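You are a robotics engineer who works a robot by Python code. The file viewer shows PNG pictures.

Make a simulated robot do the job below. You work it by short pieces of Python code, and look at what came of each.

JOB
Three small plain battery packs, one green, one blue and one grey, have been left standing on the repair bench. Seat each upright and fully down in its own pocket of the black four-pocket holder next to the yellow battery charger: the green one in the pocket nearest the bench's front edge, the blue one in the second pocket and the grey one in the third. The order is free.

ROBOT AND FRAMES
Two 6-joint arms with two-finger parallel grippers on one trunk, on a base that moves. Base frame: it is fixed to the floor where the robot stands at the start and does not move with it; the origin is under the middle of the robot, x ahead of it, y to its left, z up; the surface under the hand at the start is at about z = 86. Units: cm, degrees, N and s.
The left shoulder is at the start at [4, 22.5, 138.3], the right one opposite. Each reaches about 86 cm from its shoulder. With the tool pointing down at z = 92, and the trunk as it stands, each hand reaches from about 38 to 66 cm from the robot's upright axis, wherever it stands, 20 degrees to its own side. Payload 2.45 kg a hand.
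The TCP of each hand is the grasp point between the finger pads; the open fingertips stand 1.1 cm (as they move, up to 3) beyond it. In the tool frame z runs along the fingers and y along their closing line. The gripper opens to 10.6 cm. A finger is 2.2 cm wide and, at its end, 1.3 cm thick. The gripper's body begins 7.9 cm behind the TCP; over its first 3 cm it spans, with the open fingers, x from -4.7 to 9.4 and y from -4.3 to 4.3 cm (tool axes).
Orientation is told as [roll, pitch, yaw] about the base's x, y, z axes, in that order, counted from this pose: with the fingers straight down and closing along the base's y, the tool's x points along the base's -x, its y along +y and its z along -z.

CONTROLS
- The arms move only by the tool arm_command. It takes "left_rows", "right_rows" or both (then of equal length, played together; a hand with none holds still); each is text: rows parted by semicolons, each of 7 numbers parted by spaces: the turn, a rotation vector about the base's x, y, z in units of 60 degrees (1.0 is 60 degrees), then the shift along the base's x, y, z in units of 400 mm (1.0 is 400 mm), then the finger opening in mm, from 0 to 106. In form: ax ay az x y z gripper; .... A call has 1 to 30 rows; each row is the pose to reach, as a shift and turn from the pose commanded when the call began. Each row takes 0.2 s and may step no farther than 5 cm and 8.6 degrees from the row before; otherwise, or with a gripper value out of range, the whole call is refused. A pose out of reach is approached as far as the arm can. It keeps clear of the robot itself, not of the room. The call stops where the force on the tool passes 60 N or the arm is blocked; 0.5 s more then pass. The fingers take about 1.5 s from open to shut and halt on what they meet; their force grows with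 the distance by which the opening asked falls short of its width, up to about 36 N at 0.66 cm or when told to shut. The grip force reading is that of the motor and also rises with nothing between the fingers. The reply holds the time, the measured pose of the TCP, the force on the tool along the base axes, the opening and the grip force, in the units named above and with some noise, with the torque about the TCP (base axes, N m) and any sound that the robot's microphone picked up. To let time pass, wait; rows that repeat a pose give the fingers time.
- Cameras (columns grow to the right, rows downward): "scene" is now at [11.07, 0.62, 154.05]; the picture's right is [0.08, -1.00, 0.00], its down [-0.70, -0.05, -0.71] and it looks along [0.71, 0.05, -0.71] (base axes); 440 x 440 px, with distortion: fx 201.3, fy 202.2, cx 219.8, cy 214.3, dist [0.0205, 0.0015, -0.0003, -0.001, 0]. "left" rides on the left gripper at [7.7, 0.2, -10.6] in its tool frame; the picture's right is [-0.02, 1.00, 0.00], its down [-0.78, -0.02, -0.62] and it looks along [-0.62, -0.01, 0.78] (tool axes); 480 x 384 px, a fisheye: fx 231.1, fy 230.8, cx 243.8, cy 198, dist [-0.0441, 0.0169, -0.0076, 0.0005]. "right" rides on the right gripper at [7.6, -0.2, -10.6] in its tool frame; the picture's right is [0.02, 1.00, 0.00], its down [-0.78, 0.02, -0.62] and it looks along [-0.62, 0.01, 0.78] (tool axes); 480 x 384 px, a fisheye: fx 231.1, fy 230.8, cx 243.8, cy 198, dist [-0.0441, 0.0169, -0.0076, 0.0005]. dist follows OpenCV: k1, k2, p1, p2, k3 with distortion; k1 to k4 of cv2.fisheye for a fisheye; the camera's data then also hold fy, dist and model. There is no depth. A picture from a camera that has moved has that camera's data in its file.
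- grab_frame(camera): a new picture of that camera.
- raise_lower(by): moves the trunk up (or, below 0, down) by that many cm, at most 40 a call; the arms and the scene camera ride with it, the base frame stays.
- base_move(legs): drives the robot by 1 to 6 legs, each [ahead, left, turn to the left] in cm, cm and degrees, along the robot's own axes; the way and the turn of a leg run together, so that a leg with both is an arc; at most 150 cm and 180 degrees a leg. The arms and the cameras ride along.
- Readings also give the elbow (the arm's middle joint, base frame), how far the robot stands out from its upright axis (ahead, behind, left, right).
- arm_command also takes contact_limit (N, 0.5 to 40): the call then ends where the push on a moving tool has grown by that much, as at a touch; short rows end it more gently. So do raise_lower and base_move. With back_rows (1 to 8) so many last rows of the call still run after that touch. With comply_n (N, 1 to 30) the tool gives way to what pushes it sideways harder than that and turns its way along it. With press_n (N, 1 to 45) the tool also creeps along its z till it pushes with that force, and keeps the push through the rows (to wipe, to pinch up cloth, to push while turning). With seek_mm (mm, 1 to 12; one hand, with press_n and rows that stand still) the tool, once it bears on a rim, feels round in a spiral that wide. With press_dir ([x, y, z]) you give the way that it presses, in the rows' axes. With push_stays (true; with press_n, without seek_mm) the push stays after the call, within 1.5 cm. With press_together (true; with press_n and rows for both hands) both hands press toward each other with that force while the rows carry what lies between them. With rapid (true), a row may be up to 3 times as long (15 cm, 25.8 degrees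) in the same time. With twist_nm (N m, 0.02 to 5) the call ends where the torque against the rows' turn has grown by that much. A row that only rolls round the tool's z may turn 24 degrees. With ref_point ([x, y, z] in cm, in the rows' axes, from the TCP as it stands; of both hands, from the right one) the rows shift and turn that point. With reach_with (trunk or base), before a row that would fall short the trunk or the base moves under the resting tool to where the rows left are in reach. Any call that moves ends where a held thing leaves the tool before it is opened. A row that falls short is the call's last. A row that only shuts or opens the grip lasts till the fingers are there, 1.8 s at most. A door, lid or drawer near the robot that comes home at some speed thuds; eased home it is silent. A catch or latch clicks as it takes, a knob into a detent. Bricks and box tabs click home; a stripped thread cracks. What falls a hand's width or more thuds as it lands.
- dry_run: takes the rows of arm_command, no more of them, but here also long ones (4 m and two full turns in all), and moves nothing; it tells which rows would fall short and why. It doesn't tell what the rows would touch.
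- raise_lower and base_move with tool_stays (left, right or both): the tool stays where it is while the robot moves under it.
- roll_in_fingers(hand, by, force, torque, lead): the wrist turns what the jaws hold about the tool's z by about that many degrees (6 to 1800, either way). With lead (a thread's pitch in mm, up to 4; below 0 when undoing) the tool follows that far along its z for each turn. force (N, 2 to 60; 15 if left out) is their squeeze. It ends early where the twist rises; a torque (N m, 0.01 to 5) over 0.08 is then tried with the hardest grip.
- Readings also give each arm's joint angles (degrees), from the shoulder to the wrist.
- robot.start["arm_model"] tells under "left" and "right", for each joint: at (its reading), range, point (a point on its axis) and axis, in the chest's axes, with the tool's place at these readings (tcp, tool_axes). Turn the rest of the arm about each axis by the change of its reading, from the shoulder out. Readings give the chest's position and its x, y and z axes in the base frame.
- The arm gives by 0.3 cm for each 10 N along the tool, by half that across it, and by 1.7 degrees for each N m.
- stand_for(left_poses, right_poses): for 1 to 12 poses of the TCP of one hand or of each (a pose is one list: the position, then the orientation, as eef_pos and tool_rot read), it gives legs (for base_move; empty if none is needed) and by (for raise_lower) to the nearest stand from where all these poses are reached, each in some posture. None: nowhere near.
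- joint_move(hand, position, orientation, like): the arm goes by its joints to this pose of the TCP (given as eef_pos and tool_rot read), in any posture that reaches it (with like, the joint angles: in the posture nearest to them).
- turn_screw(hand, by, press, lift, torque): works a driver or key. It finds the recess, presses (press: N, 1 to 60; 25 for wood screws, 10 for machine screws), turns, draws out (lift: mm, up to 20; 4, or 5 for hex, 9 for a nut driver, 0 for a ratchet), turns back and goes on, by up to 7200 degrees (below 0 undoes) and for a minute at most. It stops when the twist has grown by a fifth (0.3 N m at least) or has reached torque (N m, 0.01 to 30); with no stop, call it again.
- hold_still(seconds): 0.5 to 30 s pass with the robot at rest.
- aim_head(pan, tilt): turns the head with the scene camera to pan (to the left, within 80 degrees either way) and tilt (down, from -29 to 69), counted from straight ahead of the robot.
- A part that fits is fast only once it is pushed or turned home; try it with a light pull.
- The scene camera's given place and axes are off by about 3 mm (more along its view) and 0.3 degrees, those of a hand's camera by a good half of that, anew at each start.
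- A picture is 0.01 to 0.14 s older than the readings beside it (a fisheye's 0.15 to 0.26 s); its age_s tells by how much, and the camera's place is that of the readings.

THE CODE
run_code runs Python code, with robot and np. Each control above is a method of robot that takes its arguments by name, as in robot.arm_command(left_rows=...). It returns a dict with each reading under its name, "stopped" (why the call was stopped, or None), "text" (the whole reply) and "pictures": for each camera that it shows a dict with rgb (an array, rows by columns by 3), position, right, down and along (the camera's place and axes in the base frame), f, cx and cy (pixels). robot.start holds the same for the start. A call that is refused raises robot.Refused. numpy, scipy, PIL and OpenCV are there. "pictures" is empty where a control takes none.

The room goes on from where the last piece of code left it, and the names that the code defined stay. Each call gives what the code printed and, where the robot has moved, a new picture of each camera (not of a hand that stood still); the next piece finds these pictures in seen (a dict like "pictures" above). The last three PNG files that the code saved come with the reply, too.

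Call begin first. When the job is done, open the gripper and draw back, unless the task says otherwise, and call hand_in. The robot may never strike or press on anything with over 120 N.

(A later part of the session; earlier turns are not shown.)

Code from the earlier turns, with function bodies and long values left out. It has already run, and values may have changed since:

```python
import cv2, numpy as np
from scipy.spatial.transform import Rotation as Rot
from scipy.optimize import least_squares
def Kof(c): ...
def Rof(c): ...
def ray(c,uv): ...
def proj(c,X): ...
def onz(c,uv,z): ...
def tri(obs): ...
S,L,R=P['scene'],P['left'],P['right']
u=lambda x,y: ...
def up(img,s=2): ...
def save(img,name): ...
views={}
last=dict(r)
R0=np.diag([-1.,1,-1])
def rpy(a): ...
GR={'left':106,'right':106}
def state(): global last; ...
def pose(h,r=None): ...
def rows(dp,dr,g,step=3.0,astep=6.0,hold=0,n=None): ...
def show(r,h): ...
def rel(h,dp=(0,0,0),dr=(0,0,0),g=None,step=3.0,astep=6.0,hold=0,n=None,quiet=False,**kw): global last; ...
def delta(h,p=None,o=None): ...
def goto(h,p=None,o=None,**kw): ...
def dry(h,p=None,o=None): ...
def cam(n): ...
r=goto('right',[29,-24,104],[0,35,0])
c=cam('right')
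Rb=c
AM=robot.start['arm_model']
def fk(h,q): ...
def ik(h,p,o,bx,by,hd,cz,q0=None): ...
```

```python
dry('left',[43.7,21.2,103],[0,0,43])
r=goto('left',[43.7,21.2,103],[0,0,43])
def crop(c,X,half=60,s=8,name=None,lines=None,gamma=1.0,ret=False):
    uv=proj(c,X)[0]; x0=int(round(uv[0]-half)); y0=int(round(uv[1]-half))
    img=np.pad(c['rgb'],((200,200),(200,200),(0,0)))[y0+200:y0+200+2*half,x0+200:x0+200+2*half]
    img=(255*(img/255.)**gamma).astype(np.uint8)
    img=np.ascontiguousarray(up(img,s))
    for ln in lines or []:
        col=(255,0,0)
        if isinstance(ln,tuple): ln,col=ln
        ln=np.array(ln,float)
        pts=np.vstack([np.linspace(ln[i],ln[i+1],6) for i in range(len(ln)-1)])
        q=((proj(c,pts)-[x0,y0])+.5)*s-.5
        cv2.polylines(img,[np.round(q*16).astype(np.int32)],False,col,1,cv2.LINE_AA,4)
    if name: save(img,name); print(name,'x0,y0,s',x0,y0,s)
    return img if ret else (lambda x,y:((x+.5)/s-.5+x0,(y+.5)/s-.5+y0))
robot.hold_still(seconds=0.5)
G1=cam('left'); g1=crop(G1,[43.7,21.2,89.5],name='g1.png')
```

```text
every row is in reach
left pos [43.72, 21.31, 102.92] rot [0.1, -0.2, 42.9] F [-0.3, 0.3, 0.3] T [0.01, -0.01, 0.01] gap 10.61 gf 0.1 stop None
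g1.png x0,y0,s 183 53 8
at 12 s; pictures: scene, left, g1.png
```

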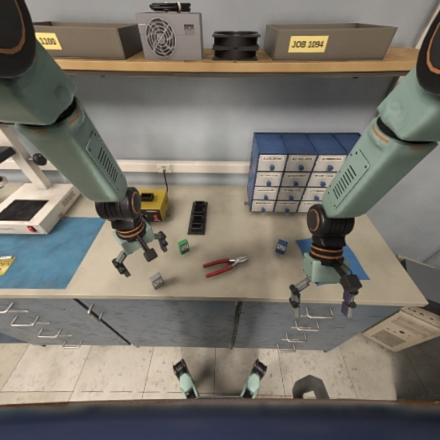

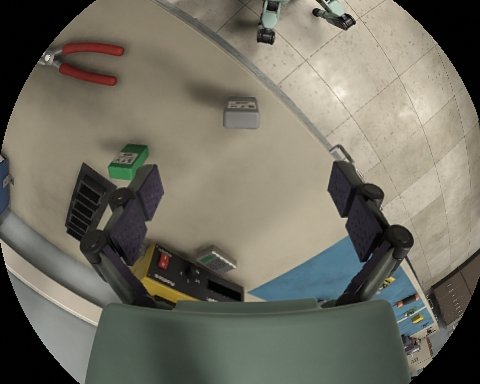

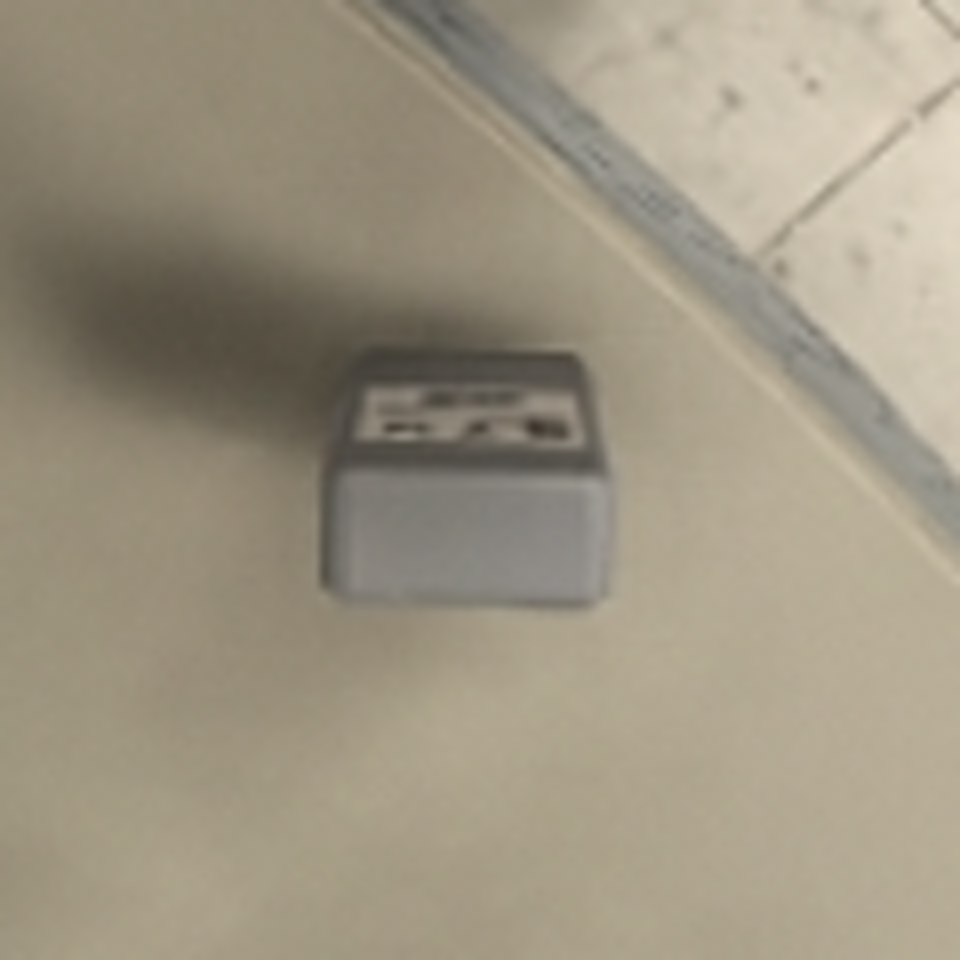

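```python
def dirs(yaw): 
    a=np.radians(yaw); return np.array([np.cos(a),np.sin(a),0]),np.array([-np.sin(a),np.cos(a),0])
def look(h):
    state(); return cam(h)
ex,ey=dirs(43)
goto('left',np.array([43.7,21.2,97])+ex*5,[0,0,43]); G2=look('left'); g2=crop(G2,[43.7,21.2,89.5],name='g2.png')
goto('left',np.array([43.7,21.2,97])-ex*6,[0,0,43]); G3=look('left'); g3=crop(G3,[43.7,21.2,89.5],name='g3.png')
```

```text
left pos [47.31, 24.62, 97.32] rot [-0.2, 0.3, 42.9] F [0.0, 0.6, 0.1] T [0.0, -0.01, 0.0] gap 10.61 gf 0.0 stop None
g2.png x0,y0,s 183 18 8
left pos [39.23, 16.83, 96.98] rot [-0.3, 0.0, 42.8] F [0.0, -0.7, 0.0] T [0.0, -0.02, -0.01] gap 10.61 gf 0.0 stop None
g3.png x0,y0,s 187 134 8
at 16 s; pictures: scene, left, g2.png, g3.png
```

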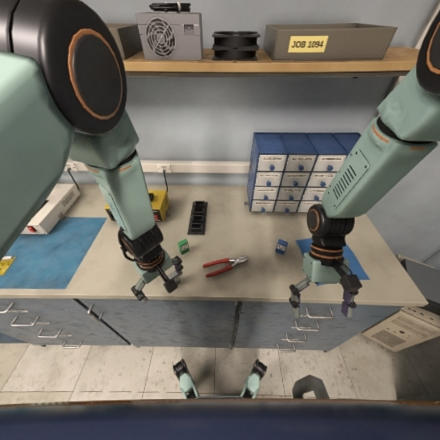

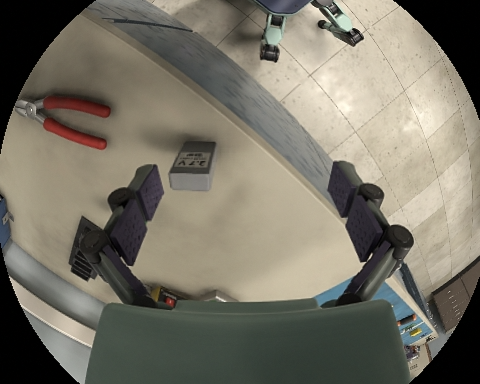

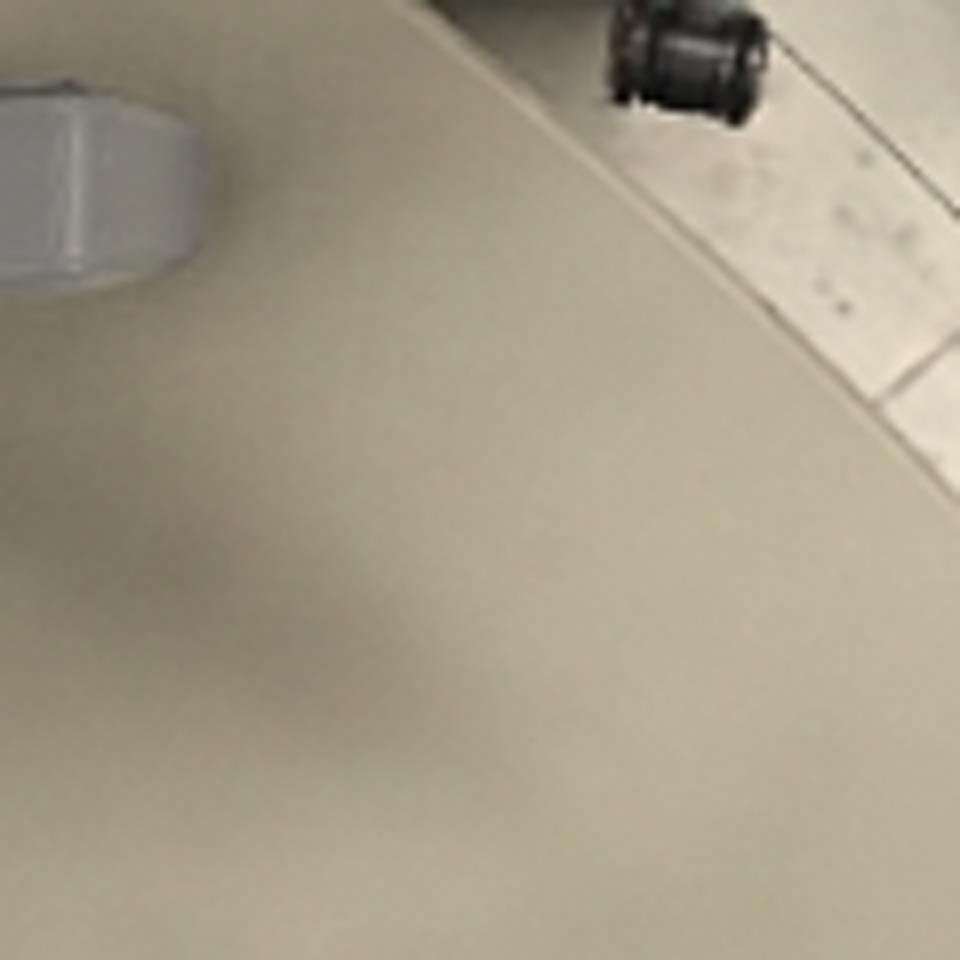

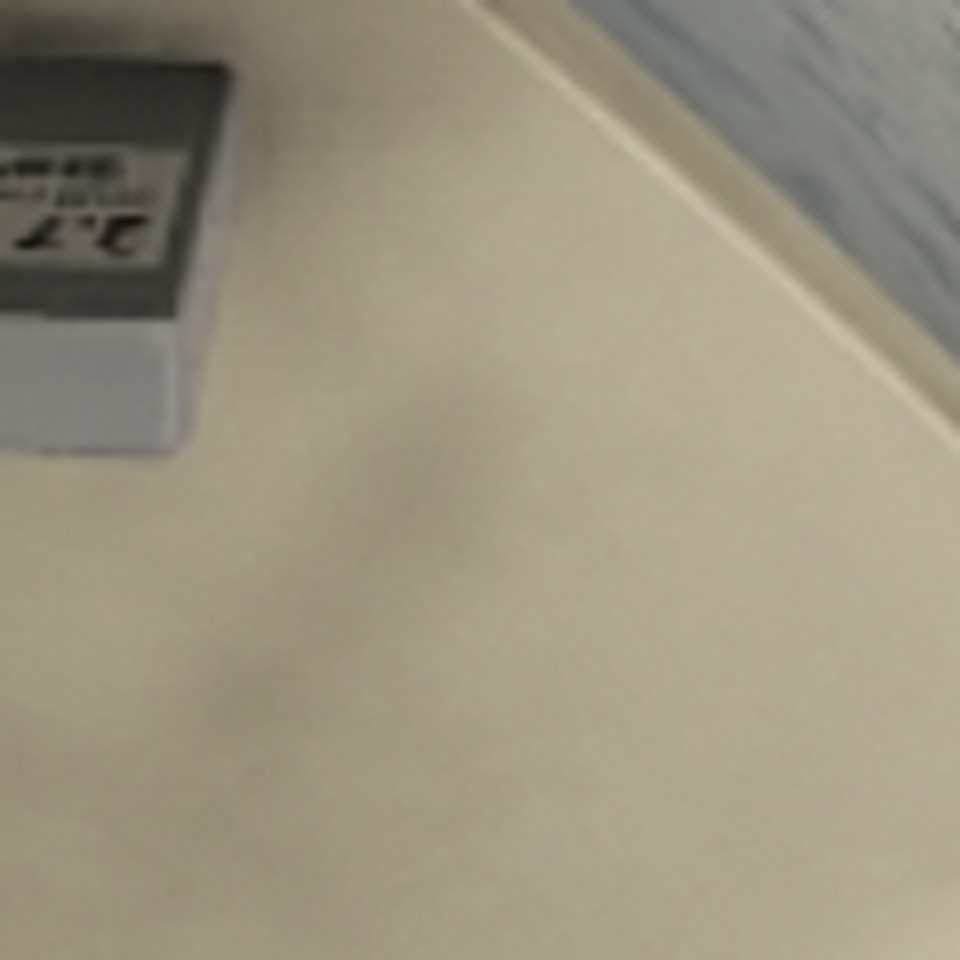

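```python
for c in (G1,G2,G3): print(c['position'],c['right'],c['along'],c['age_s'])
print(last['text'])
ims=[]
for c in (G1,G2,G3):
    im=up(c['rgb'],2).copy()
    for X in [[54.37,-11.18,86.34],[47.09,4.51,86.18],[58.05,13.83,91.54],[43.7,21.2,92],[39.5,20,86],[39.5,30,86],[39.3,10,86]]:
        q=(proj(c,X)[0]+.5)*2-.5; cv2.circle(im,(int(q[0]),int(q[1])),4,(255,0,255),1)
    ims.append(im)
for i,im in enumerate(ims): save(im,f'chk{i}.png')
```

```text
[ 38.    16.16 113.61] [-0.67  0.75  0.  ] [ 0.46  0.42 -0.78] 0.218
[ 41.61  19.54 108.04] [-0.66  0.75 -0.  ] [ 0.47  0.41 -0.78] 0.199
[ 33.61  11.87 107.5 ] [-0.66  0.75 -0.  ] [ 0.46  0.41 -0.79] 0.209
time: 16.3
left_eef_pos: [39.2, 16.78, 97.01]
left_tool_rot: [-0.3, 0.0, 42.8]
left_force: [-0.3, 0.7, -0.4]
left_mean force: [-0.25, -0.09, 0.23]
left_ft_torque: [0.02, 0.02, 0.02]
left_finger_gap: 10.61
left_grip_force: 0.0
left_joint angles: [116.5, -13.7, 0.0, 112.1, 59.8, -7.3, -4.4]
left_elbow: [33.68, 14.81, 149.48]
right_eef_pos: [29.03, -24.03, 103.99]
right_tool_rot: [0.0, 34.8, 0.3]
right_force: [-0.6, -0.1, -0.9]
right_mean force: [-0.35, -0.06, 0.21]
right_ft_torque: [-0.02, 0.03, 0.0]
right_finger_gap: 10.6
right_grip_force: 0.1
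right_joint angles: [120.9, 3.4, 0.0, 111.7, -4.7, -44.2, 1.7]
right_elbow: [33.37, -24.49, 152.44]
trunk travel left (down, up): [-49.5, 1.0]
robot x, y, heading: [-0.17, 0.2, -0.2]
stands out: [46.7, 33.5, 38.9, 38.9]
chest position: [-0.07, -0.05, 138.29]
chest axes: [[1.0, 0.0, 0.0002], [0.0, 1.0, 0.0002], [-0.0002, -0.0002, 1.0]]
head pan, tilt: [0.0, 45.0]
at 16 s; pictures: chk0.png, chk1.png, chk2.png
```

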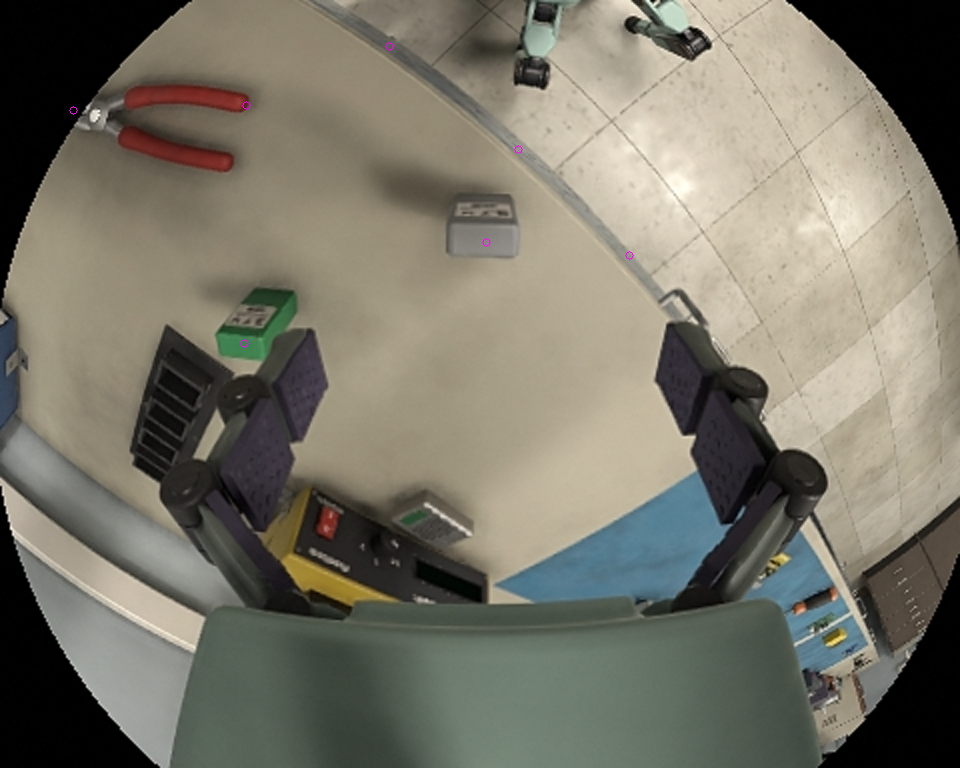

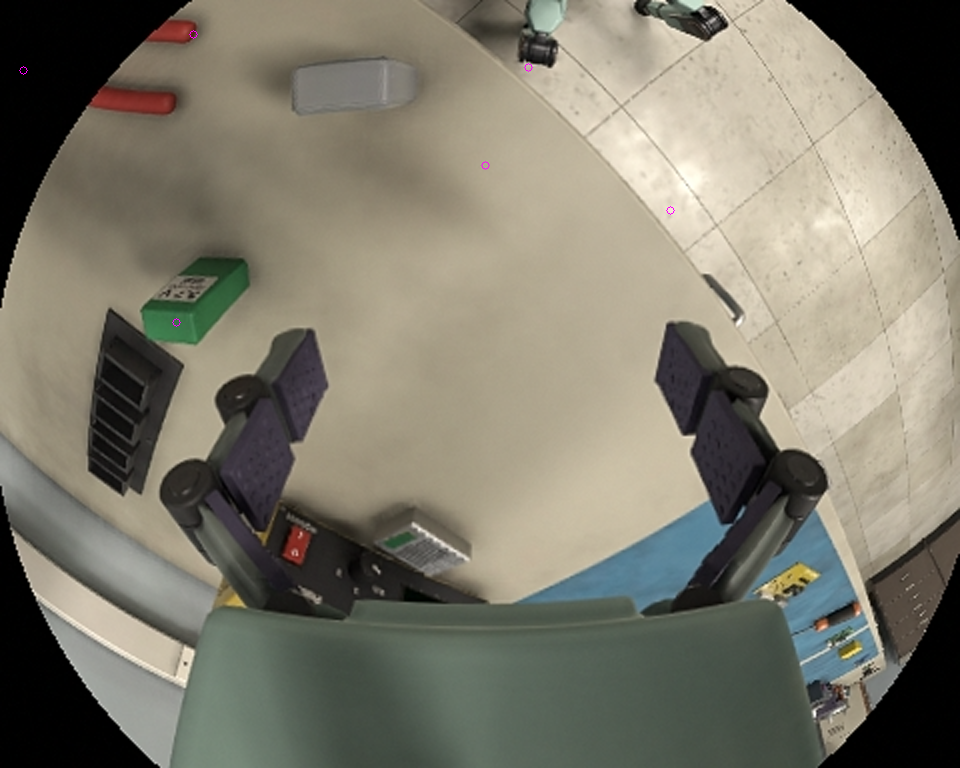

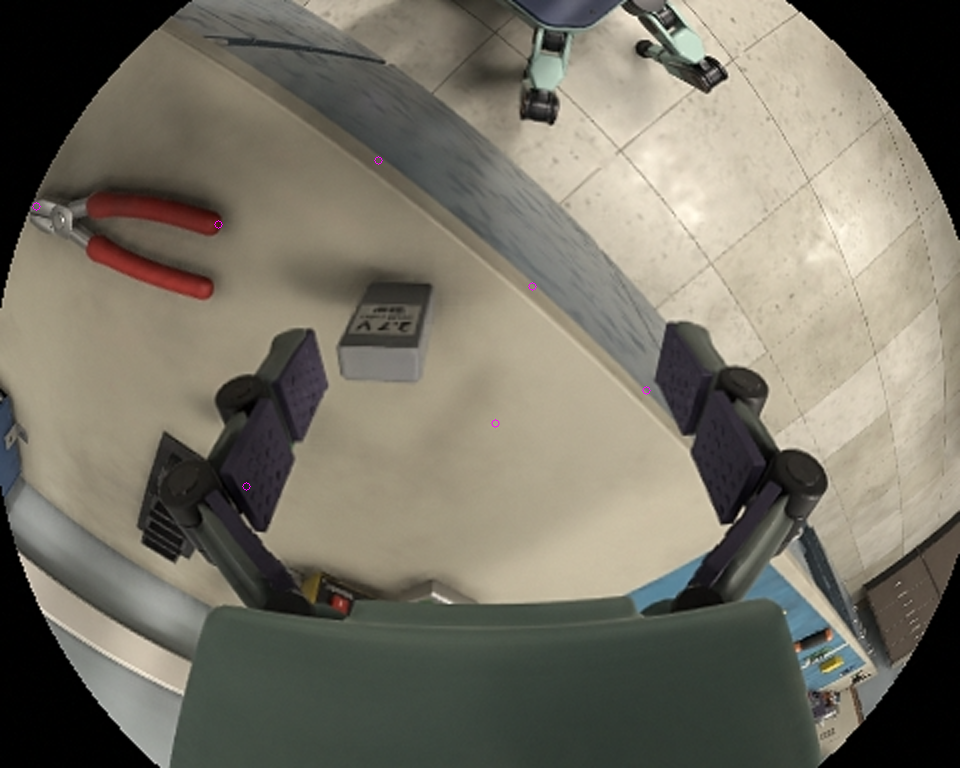

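```python
u2=lambda x,y:((x+.5)/2-.5,(y+.5)/2-.5)
Xg,e=tri([(G2,u2(338,86)),(G3,u2(380,363))]); print(Xg,e)
G4=look('left')
print(np.abs(G4['rgb'].astype(int)-G3['rgb'])[130:200,160:230].mean())
g2=crop(G2,Xg-[0,0,2],half=45,s=10,name='g2.png'); g3=crop(G4,Xg-[0,0,2],half=45,s=10,name='g3.png')
```

```text
[44.44 15.37 92.09] [array([ 1.1, -0.2]), array([-0.9,  0.2])]
9.376530612244897
g2.png x0,y0,s 133 -3 10
g3.png x0,y0,s 148 124 10
at 17 s; pictures: scene, g2.png, g3.png
```

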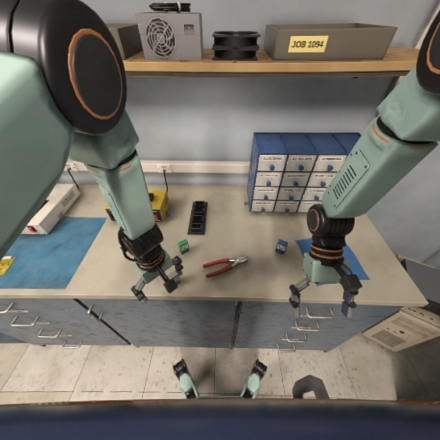

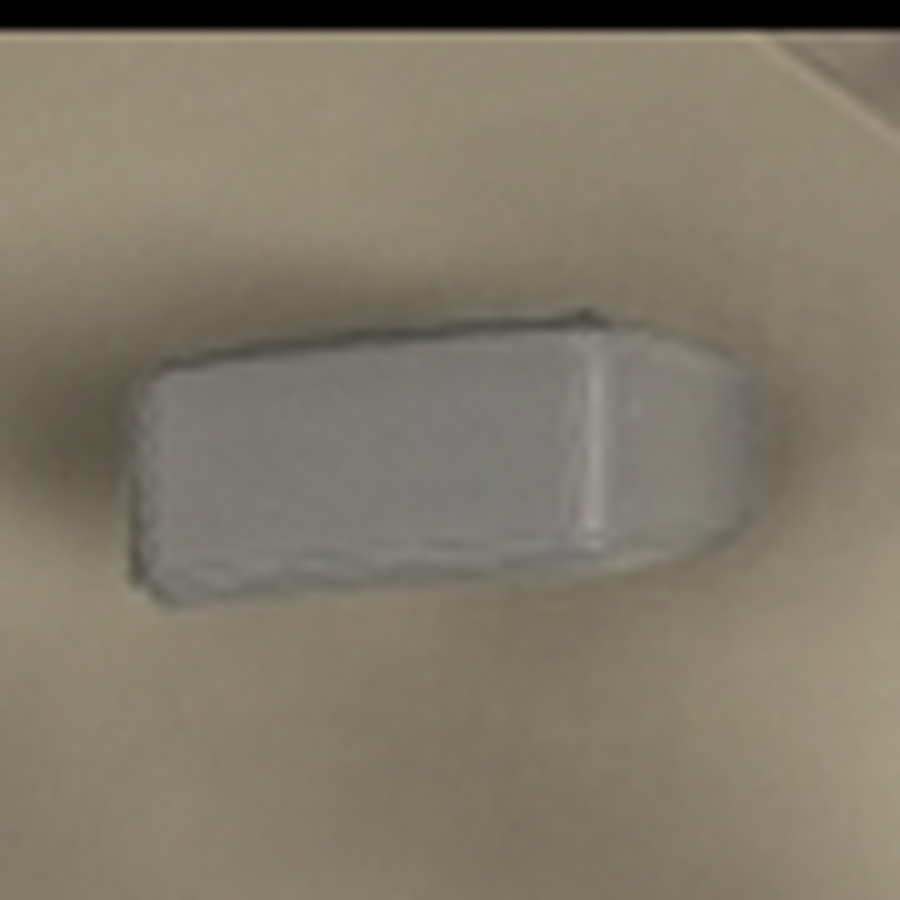

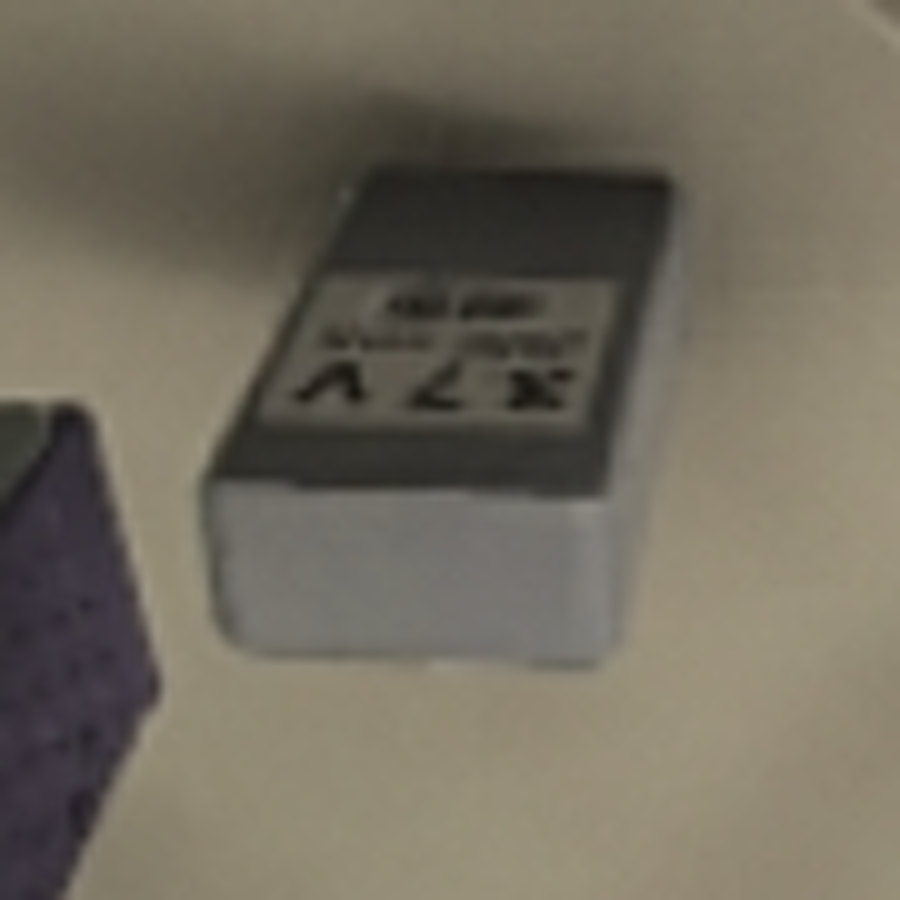

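```python
def boxpts(x,y,yaw,z0,t,w,h):
    ex,ey=dirs(yaw); c=np.array([x,y,z0])
    return {(i,j,k):c+ex*i*t/2+ey*j*w/2+np.array([0,0,h*k]) for i in(-1,1) for j in(-1,1) for k in(0,1)}
def boxlines(*a):
    b=boxpts(*a); o=[(-1,-1),(-1,1),(1,1),(1,-1),(-1,-1)]
    return [[b[i,j,k] for i,j in o] for k in(0,1)]+[[b[i,j,0],b[i,j,1]] for i,j in o[:4]]
obs=[(G4,(-1,-1,1),g3(200,478)),(G4,(-1,1,1),g3(620,497)),(G4,(1,1,1),g3(622,668)),(G4,(1,-1,1),g3(222,655)),(G4,(-1,-1,0),g3(362,165)),(G4,(-1,1,0),g3(680,175)),
 (G2,(-1,-1,1),g2(128,370)),(G2,(1,-1,1),g2(135,608)),(G2,(-1,1,1),g2(605,318)),(G2,(1,1,1),g2(605,575)),(G2,(-1,1,0),g2(757,365)),(G2,(1,1,0),g2(752,540))]
def fitbox(obs,x0,free=None):
    x0=np.array(x0,float); free=free or list(range(7))
    def f(v):
        x=x0.copy(); x[free]=v; b=boxpts(*x)
        return np.concatenate([proj(c,b[k])[0]-uv for c,k,uv in obs])
    s=least_squares(f,x0[free]); x=x0.copy(); x[free]=s.x
    print('fit',x,'rms',np.sqrt(np.mean(s.fun**2))); return x
bg=fitbox(obs,[44.4,15.4,43,86,1.8,3.4,6])
ex,ey=dirs(bg[2])
dry('left',np.r_[bg[:2],97]-ex*1,[0,0,bg[2]])
dry('left',np.r_[bg[:2],90.5],[0,0,bg[2]])
```

```text
fit [44.49 15.31 38.12 85.88  1.82  3.46  6.19] rms 0.503599335146403
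every row is in reach
every row is in reach
at 17 s; pictures: scene
```

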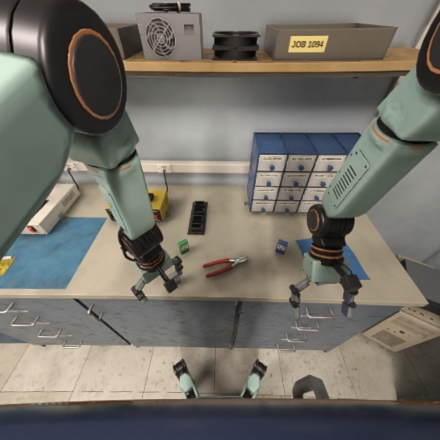

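```python
goto('left',[44,17,101],[0,0,30])
goto('left',[62,12,100],[0,0,0])
H1=look('left'); h1=crop(H1,[75,10,88],half=65,s=8,name='h1.png',gamma=0.55)
goto('left',[62,22,99],[0,0,-25])
H2=look('left'); h2=crop(H2,[75,10,88],half=65,s=8,name='h2.png',gamma=0.55)
rel('left',g=35,hold=2)
F1=look('left'); save(up(F1['rgb'][100:330,120:360],4),'f1.png'); F1r=dict(last)
```

```text
left pos [43.98, 17.01, 101.06] rot [0.3, 0.2, 30.5] F [0.0, -0.2, -0.4] T [0.02, 0.01, 0.02] gap 10.61 gf 0.1 stop None
left pos [61.9, 12.02, 99.97] rot [0.3, 0.1, -0.2] F [-0.1, 0.4, -0.5] T [0.02, 0.0, 0.03] gap 10.61 gf 0.0 stop None
h1.png x0,y0,s 166 149 8
left pos [62.32, 22.0, 98.72] rot [-0.3, -0.1, -25.3] F [-0.5, 0.5, -0.6] T [-0.04, 0.01, -0.01] gap 10.61 gf 0.1 stop None
h2.png x0,y0,s 142 173 8
left pos [62.3, 21.94, 98.74] rot [-0.2, -0.1, -25.2] F [0.1, 0.2, 0.1] T [0.02, 0.01, -0.01] gap 3.51 gf 0.1 stop None
at 25 s; pictures: scene, left, h1.png, h2.png, f1.png
```

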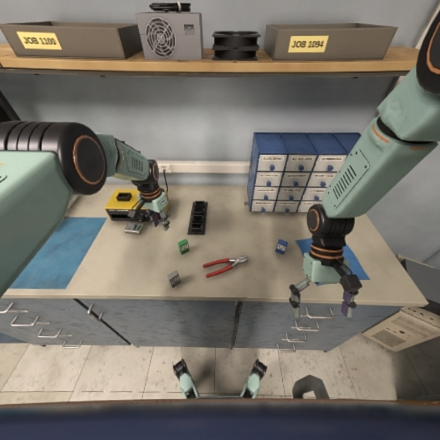

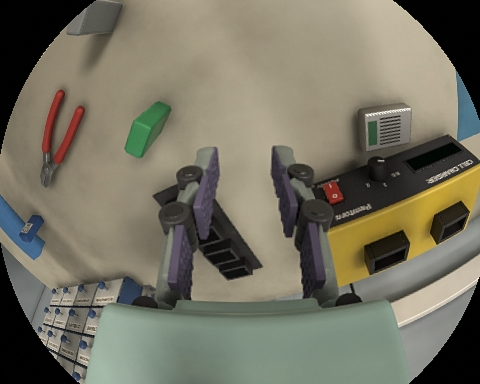

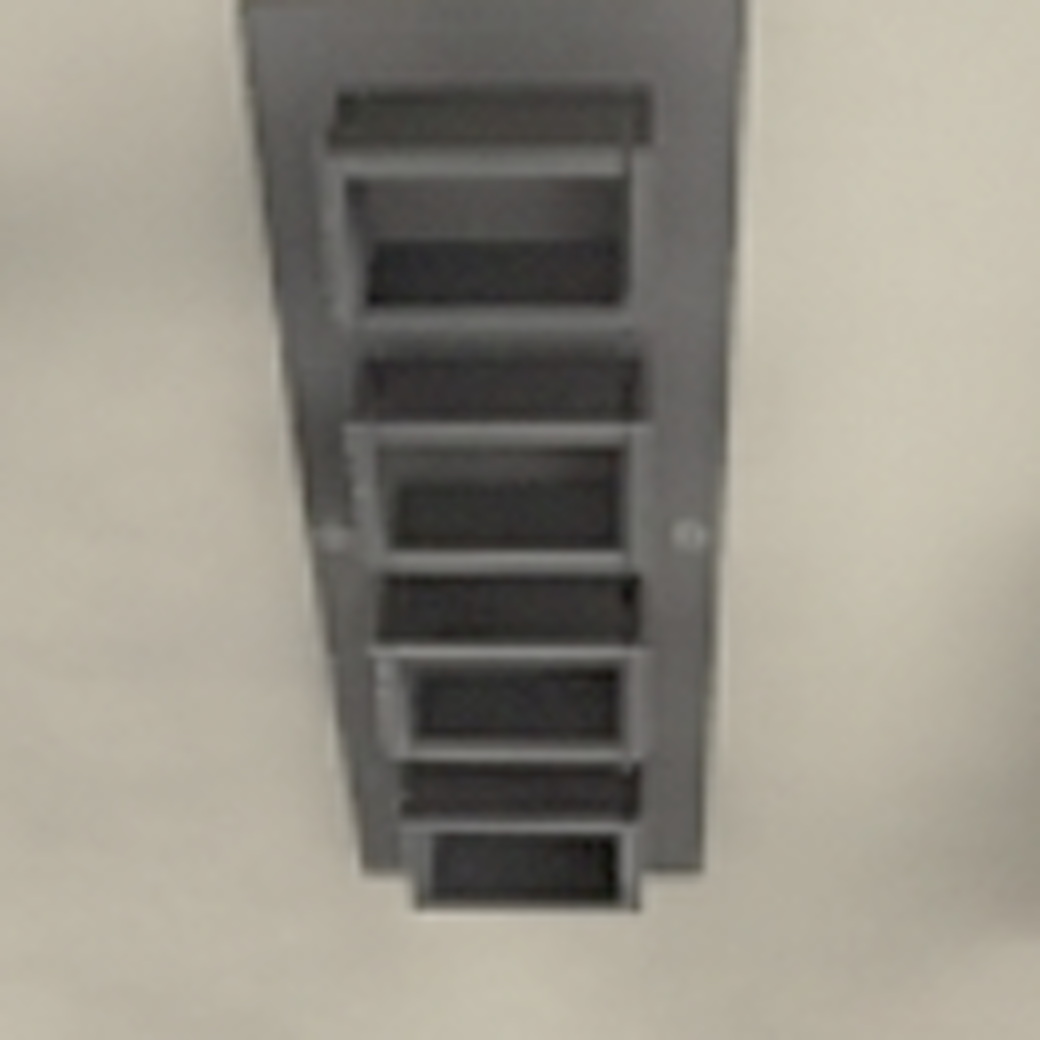

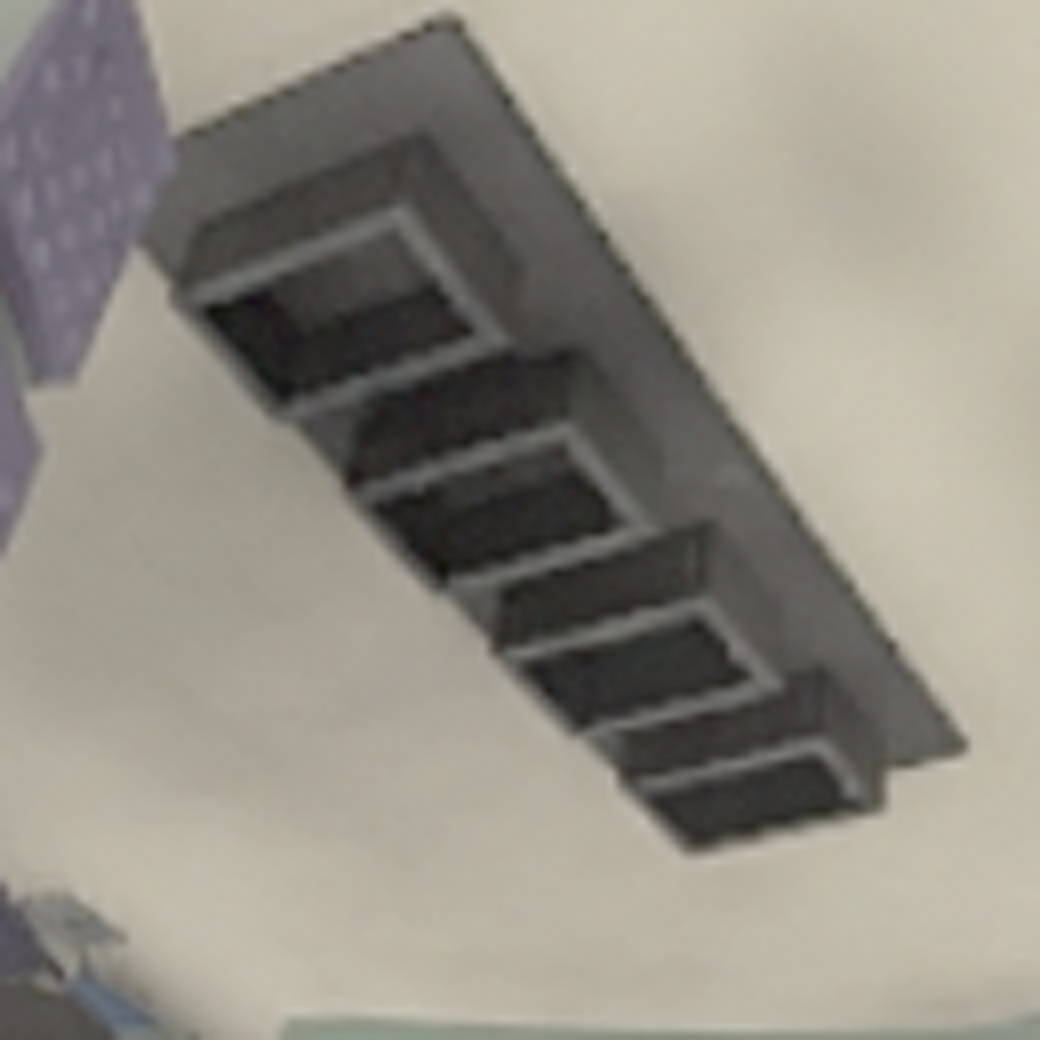

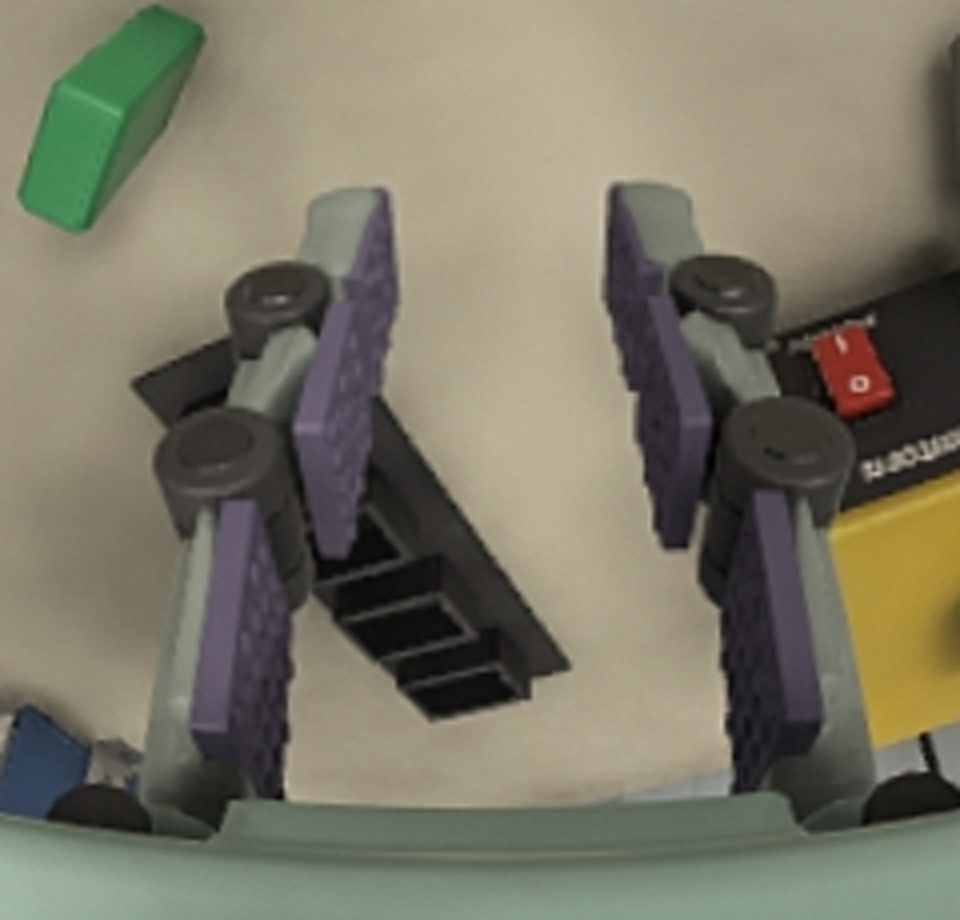

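```python
def hpt(v,n,i,j,kind):
    x,y,yaw,pitch,t,w,wall,zr,zf=v; ex,ey=dirs(yaw)
    e=0 if kind=='in' else wall
    return np.array([x,y,zf if kind=='base' else zr])+ex*(pitch*(n-1)+i*(t/2+e))+ey*j*(w/2+e)
def hlines(v,kinds=('in',)):
    o=[(-1,-1),(-1,1),(1,1),(1,-1),(-1,-1)]
    return [[hpt(v,n,i,j,k) for i,j in o] for n in(1,2,3,4) for k in kinds]
o4=[(-1,-1),(-1,1),(1,-1),(1,1)]
hobs=[]
for n,pp in enumerate([[(345,178),(630,177),(365,308),(625,307)],[(378,445),(627,444),(395,552),(624,551)],[(402,662),(622,661),(416,742),(620,742)],[(425,833),(619,832),(433,900),(618,900)]],1):
    hobs+=[(H1,(n,*ij,'in'),h1(*p)) for ij,p in zip(o4,pp)]
for n,pp in enumerate([[(325,150),(652,149)],[(348,424),(647,423)],[(377,648),(642,647)],[(402,823),(638,822),(415,911),(640,910)]],1):
    hobs+=[(H1,(n,*ij,'out'),h1(*p)) for ij,p in zip(o4,pp)]
hobs+=[(H1,(1,-1,-1,'base'),h1(335,92)),(H1,(1,-1,1,'base'),h1(652,90))]
for n,pp in enumerate([[(198,302),(392,222),(280,405),(478,335)],[(372,500),(560,443),(445,580),(630,525)],[(517,660),(697,612),(580,728),(757,682)],[(645,793),(812,752),(692,848),(862,803)]],1):
    hobs+=[(H2,(n,*ij,'in'),h2(*p)) for ij,p in zip(o4,pp)]
hobs+=[(H2,(1,-1,1,'out'),h2(403,202)),(H2,(1,1,1,'out'),h2(513,343)),(H2,(1,-1,1,'base'),h2(422,135))]
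def fith(obs,v0,free=None):
    v0=np.array(v0,float); free=free or list(range(9))
    def f(a):
        v=v0.copy(); v[free]=a
        return np.concatenate([proj(c,hpt(v,*k))[0]-uv for c,k,uv in obs])
    s=least_squares(f,v0[free]); v=v0.copy(); v[free]=s.x; print('holder',v,'rms',np.sqrt(np.mean(s.fun**2))); return v
hv=fith(hobs,[69.5,10,0,4.7,2.1,3.7,.3,88.3,86.3])
def toolR(h,r=None): return rpy(pose(h,r)[1]).as_matrix()@R0
def intool(c,h,r):
    p=pose(h,r)[0]; T=toolR(h,r); d=dict(c)
    d['position']=T.T@(c['position']-p)
    for k in('right','down','along'): d[k]=T.T@c[k]
    return d
Ft=intool(F1,'left',F1r); print(Ft['position'],Ft['right'],Ft['along'])
f1=lambda x,y:((x+.5)/4-.5+120,(y+.5)/4-.5+100)
for p,yy in [((388,188),-1.755),((610,185),1.755),((400,298),-1.755),((603,293),1.755)]:
    d=ray(Ft,f1(*p))[0]; print('y-plane',Ft['position']+d*(yy-Ft['position'][1])/d[1],'x-plane',[Ft['position']+d*(xx-Ft['position'][0])/d[0] for xx in(1.1,-1.1)])
```

```text
holder [69.53  9.79 -1.49  5.06  2.39  3.95  0.4  87.94 86.21] rms 0.3411666193836256
[  7.62   0.19 -10.69] [-0.02  1.   -0.  ] [-0.62 -0.01  0.78]
y-plane [ 0.86 -1.75  3.53] x-plane [array([ 1.1 , -1.68,  3.02]), array([-1.1 , -2.32,  7.64])]
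y-plane [1.84 1.75 1.44] x-plane [array([1.1 , 1.95, 2.98]), array([-1.1 ,  2.55,  7.6 ])]
y-plane [-1.58 -1.75  3.83] x-plane [array([ 1.1 , -1.19, -0.4 ]), array([-1.1 , -1.65,  3.08])]
y-plane [-0.16  1.75  1.65] x-plane [array([ 1.1 ,  1.5 , -0.36]), array([-1.1 ,  1.94,  3.13])]
at 25 s; pictures: none, as the robot has not moved
```

```python
goto('left',[54,19,101],[0,0,5],g=75)
goto('left',np.r_[bg[:2],98.0],[0,0,bg[2]])
state(); goto('left',np.r_[bg[:2],97.5],[0,0,bg[2]])
G5=look('left'); show(last,'left')
g5=crop(G5,np.r_[bg[:2],90],half=45,s=10,name='g5.png',lines=boxlines(*bg))
```

```text
left pos [53.72, 19.1, 101.28] rot [0.3, 0.2, 5.1] F [-0.2, 0.3, 0.1] T [0.0, 0.05, -0.02] gap 7.46 gf 0.1 stop None
left pos [44.56, 15.18, 97.69] rot [-0.1, -0.3, 38.0] F [0.7, -0.2, 0.9] T [0.01, -0.02, -0.03] gap 7.46 gf 0.1 stop None
left pos [44.59, 15.07, 97.72] rot [0.2, 0.0, 38.0] F [0.2, -0.2, 0.1] T [-0.01, -0.04, -0.01] gap 7.46 gf 0.1 stop None
left pos [44.59, 15.08, 97.72] rot [0.2, 0.1, 38.0] F [0.4, -0.4, 0.4] T [0.02, 0.02, -0.04] gap 7.46 gf 0.1 stop None
g5.png x0,y0,s 200 88 10
at 30 s; pictures: scene, left, g5.png
```

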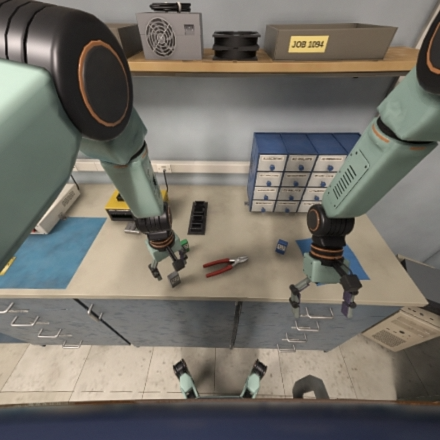

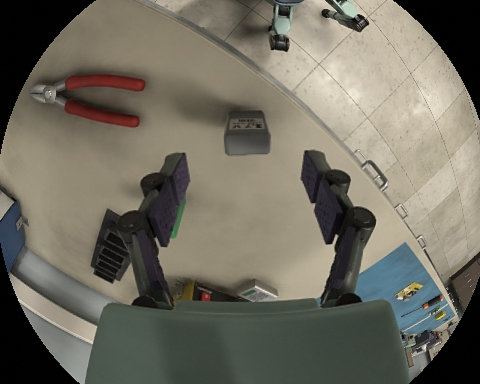

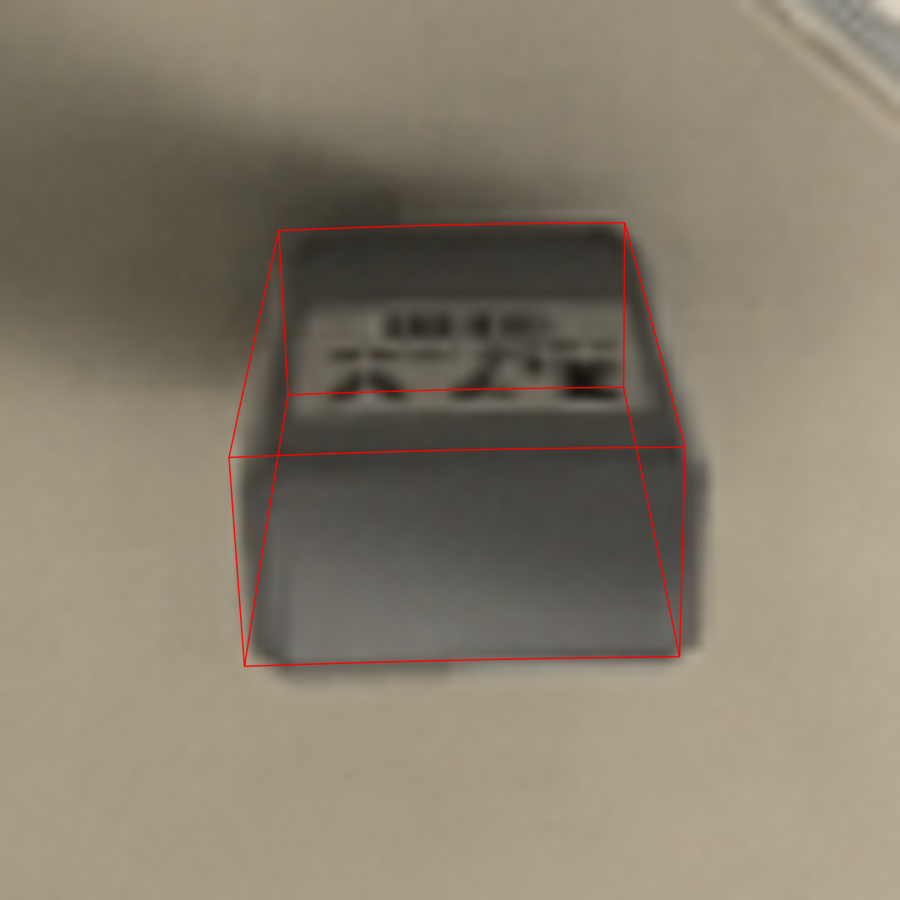

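```python
def fine(h,p,o=None,tol=0.06,it=3,**kw):
    for i in range(it):
        state(); dp,dr=delta(h,p,o)
        if np.linalg.norm(dp)<tol and np.linalg.norm(dr)<0.35: break
        rel(h,dp,dr,hold=1,quiet=True,**kw)
        if last['stopped']: print('STOP',last['stopped']); break
    else: state()
    show(last,h)
ex,ey=dirs(bg[2]); tg=np.r_[bg[:2],92.8]+ex*0.05
goto('left',tg,[0,0,bg[2]],g=62,step=1.0,contact_limit=5)
fine('left',tg,[0,0,bg[2]])
G6=cam('left'); g6=crop(G6,np.r_[bg[:2],90],half=70,s=7,name='g6.png',lines=boxlines(*bg))
```

```text
left pos [44.55, 15.57, 92.72] rot [0.2, 0.2, 38.4] F [-0.1, 0.0, 0.5] T [0.0, 0.03, -0.04] gap 6.14 gf 0.1 stop None
left pos [44.52, 15.33, 92.78] rot [0.2, 0.0, 38.0] F [0.2, 0.0, -0.2] T [0.0, -0.01, 0.0] gap 6.14 gf 0.1 stop None
g6.png x0,y0,s 173 92 7
at 37 s; pictures: scene, left, g6.png
```

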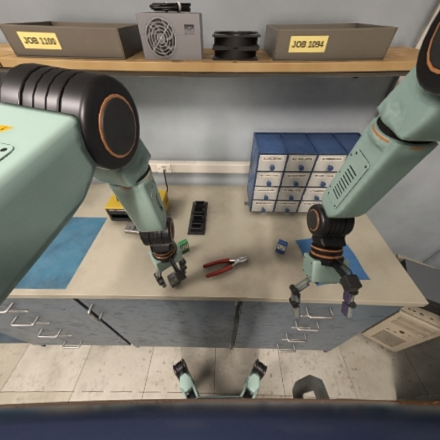

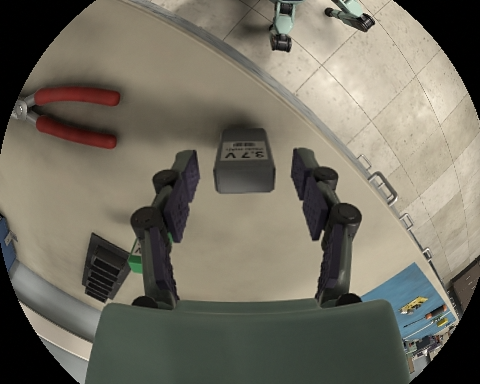

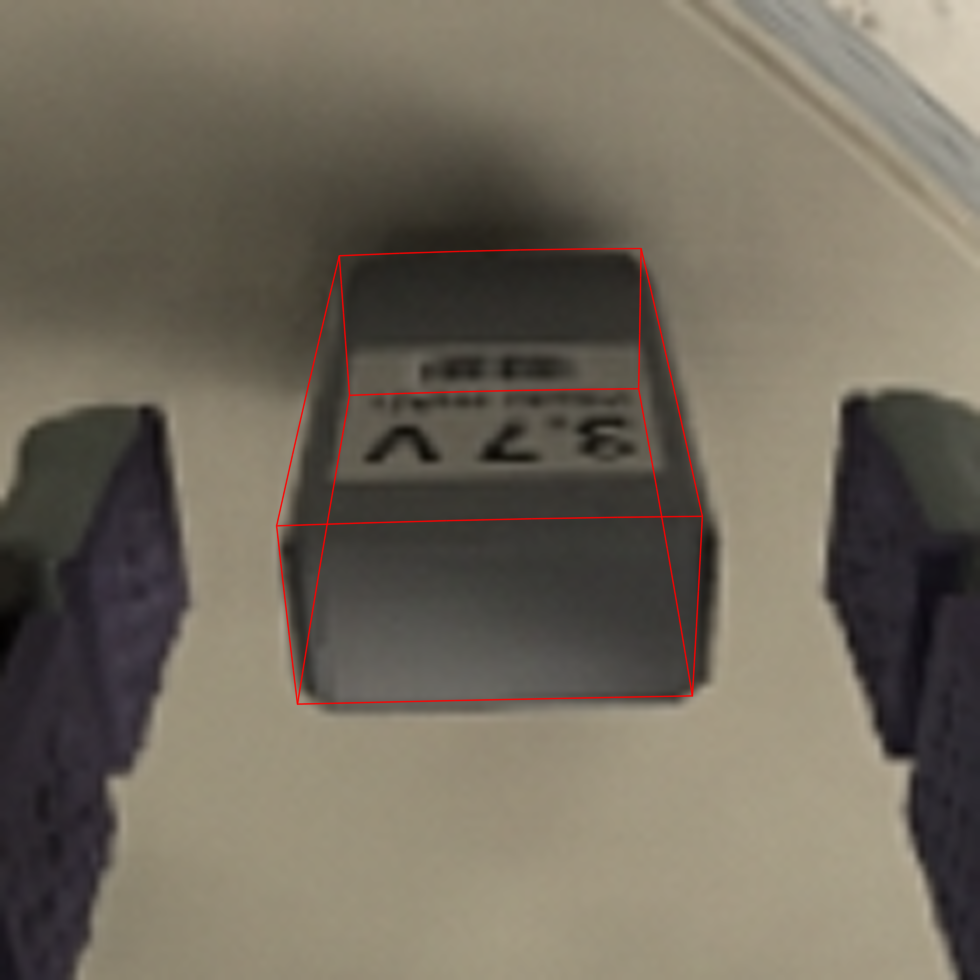

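```python
rel('left',g=42,hold=1)
rel('left',g=36,hold=1)
rel('left',g=29,hold=2)
G7=look('left'); G7r=dict(last); show(last,'left')
rel('left',[0,0,5],step=1.0)
G8=look('left'); G8r=dict(last); print(last['left_mean force'])
g7=crop(G7,np.r_[bg[:2],90],half=50,s=9,name='g7.png',gamma=.7)
g8=crop(G8,np.r_[bg[:2],95],half=50,s=9,name='g8.png',gamma=.7)
```

```text
left pos [44.51, 15.32, 92.79] rot [-0.1, -0.3, 37.9] F [0.0, 0.0, 0.3] T [0.0, 0.0, 0.03] gap 4.19 gf 0.2 stop None
left pos [44.51, 15.32, 92.79] rot [-0.1, -0.3, 37.9] F [-0.3, -0.1, -1.1] T [-0.02, -0.04, 0.01] gap 3.62 gf 0.2 stop None
left pos [44.51, 15.32, 92.8] rot [-0.1, -0.3, 37.9] F [-0.1, -0.2, 0.2] T [-0.03, 0.02, 0.01] gap 3.62 gf 31.9 stop None
left pos [44.51, 15.32, 92.8] rot [-0.1, -0.3, 37.9] F [0.3, 0.9, -0.1] T [0.03, -0.05, -0.02] gap 3.62 gf 31.5 stop None
left pos [44.46, 15.24, 97.86] rot [0.1, -0.2, 38.1] F [0.9, -0.5, -0.2] T [0.01, -0.01, 0.04] gap 3.62 gf 31.8 stop None
[-0.35, 0.54, -0.46]
g7.png x0,y0,s 194 111 9
g8.png x0,y0,s 193 112 9
at 42 s; pictures: scene, left, g7.png, g8.png
```

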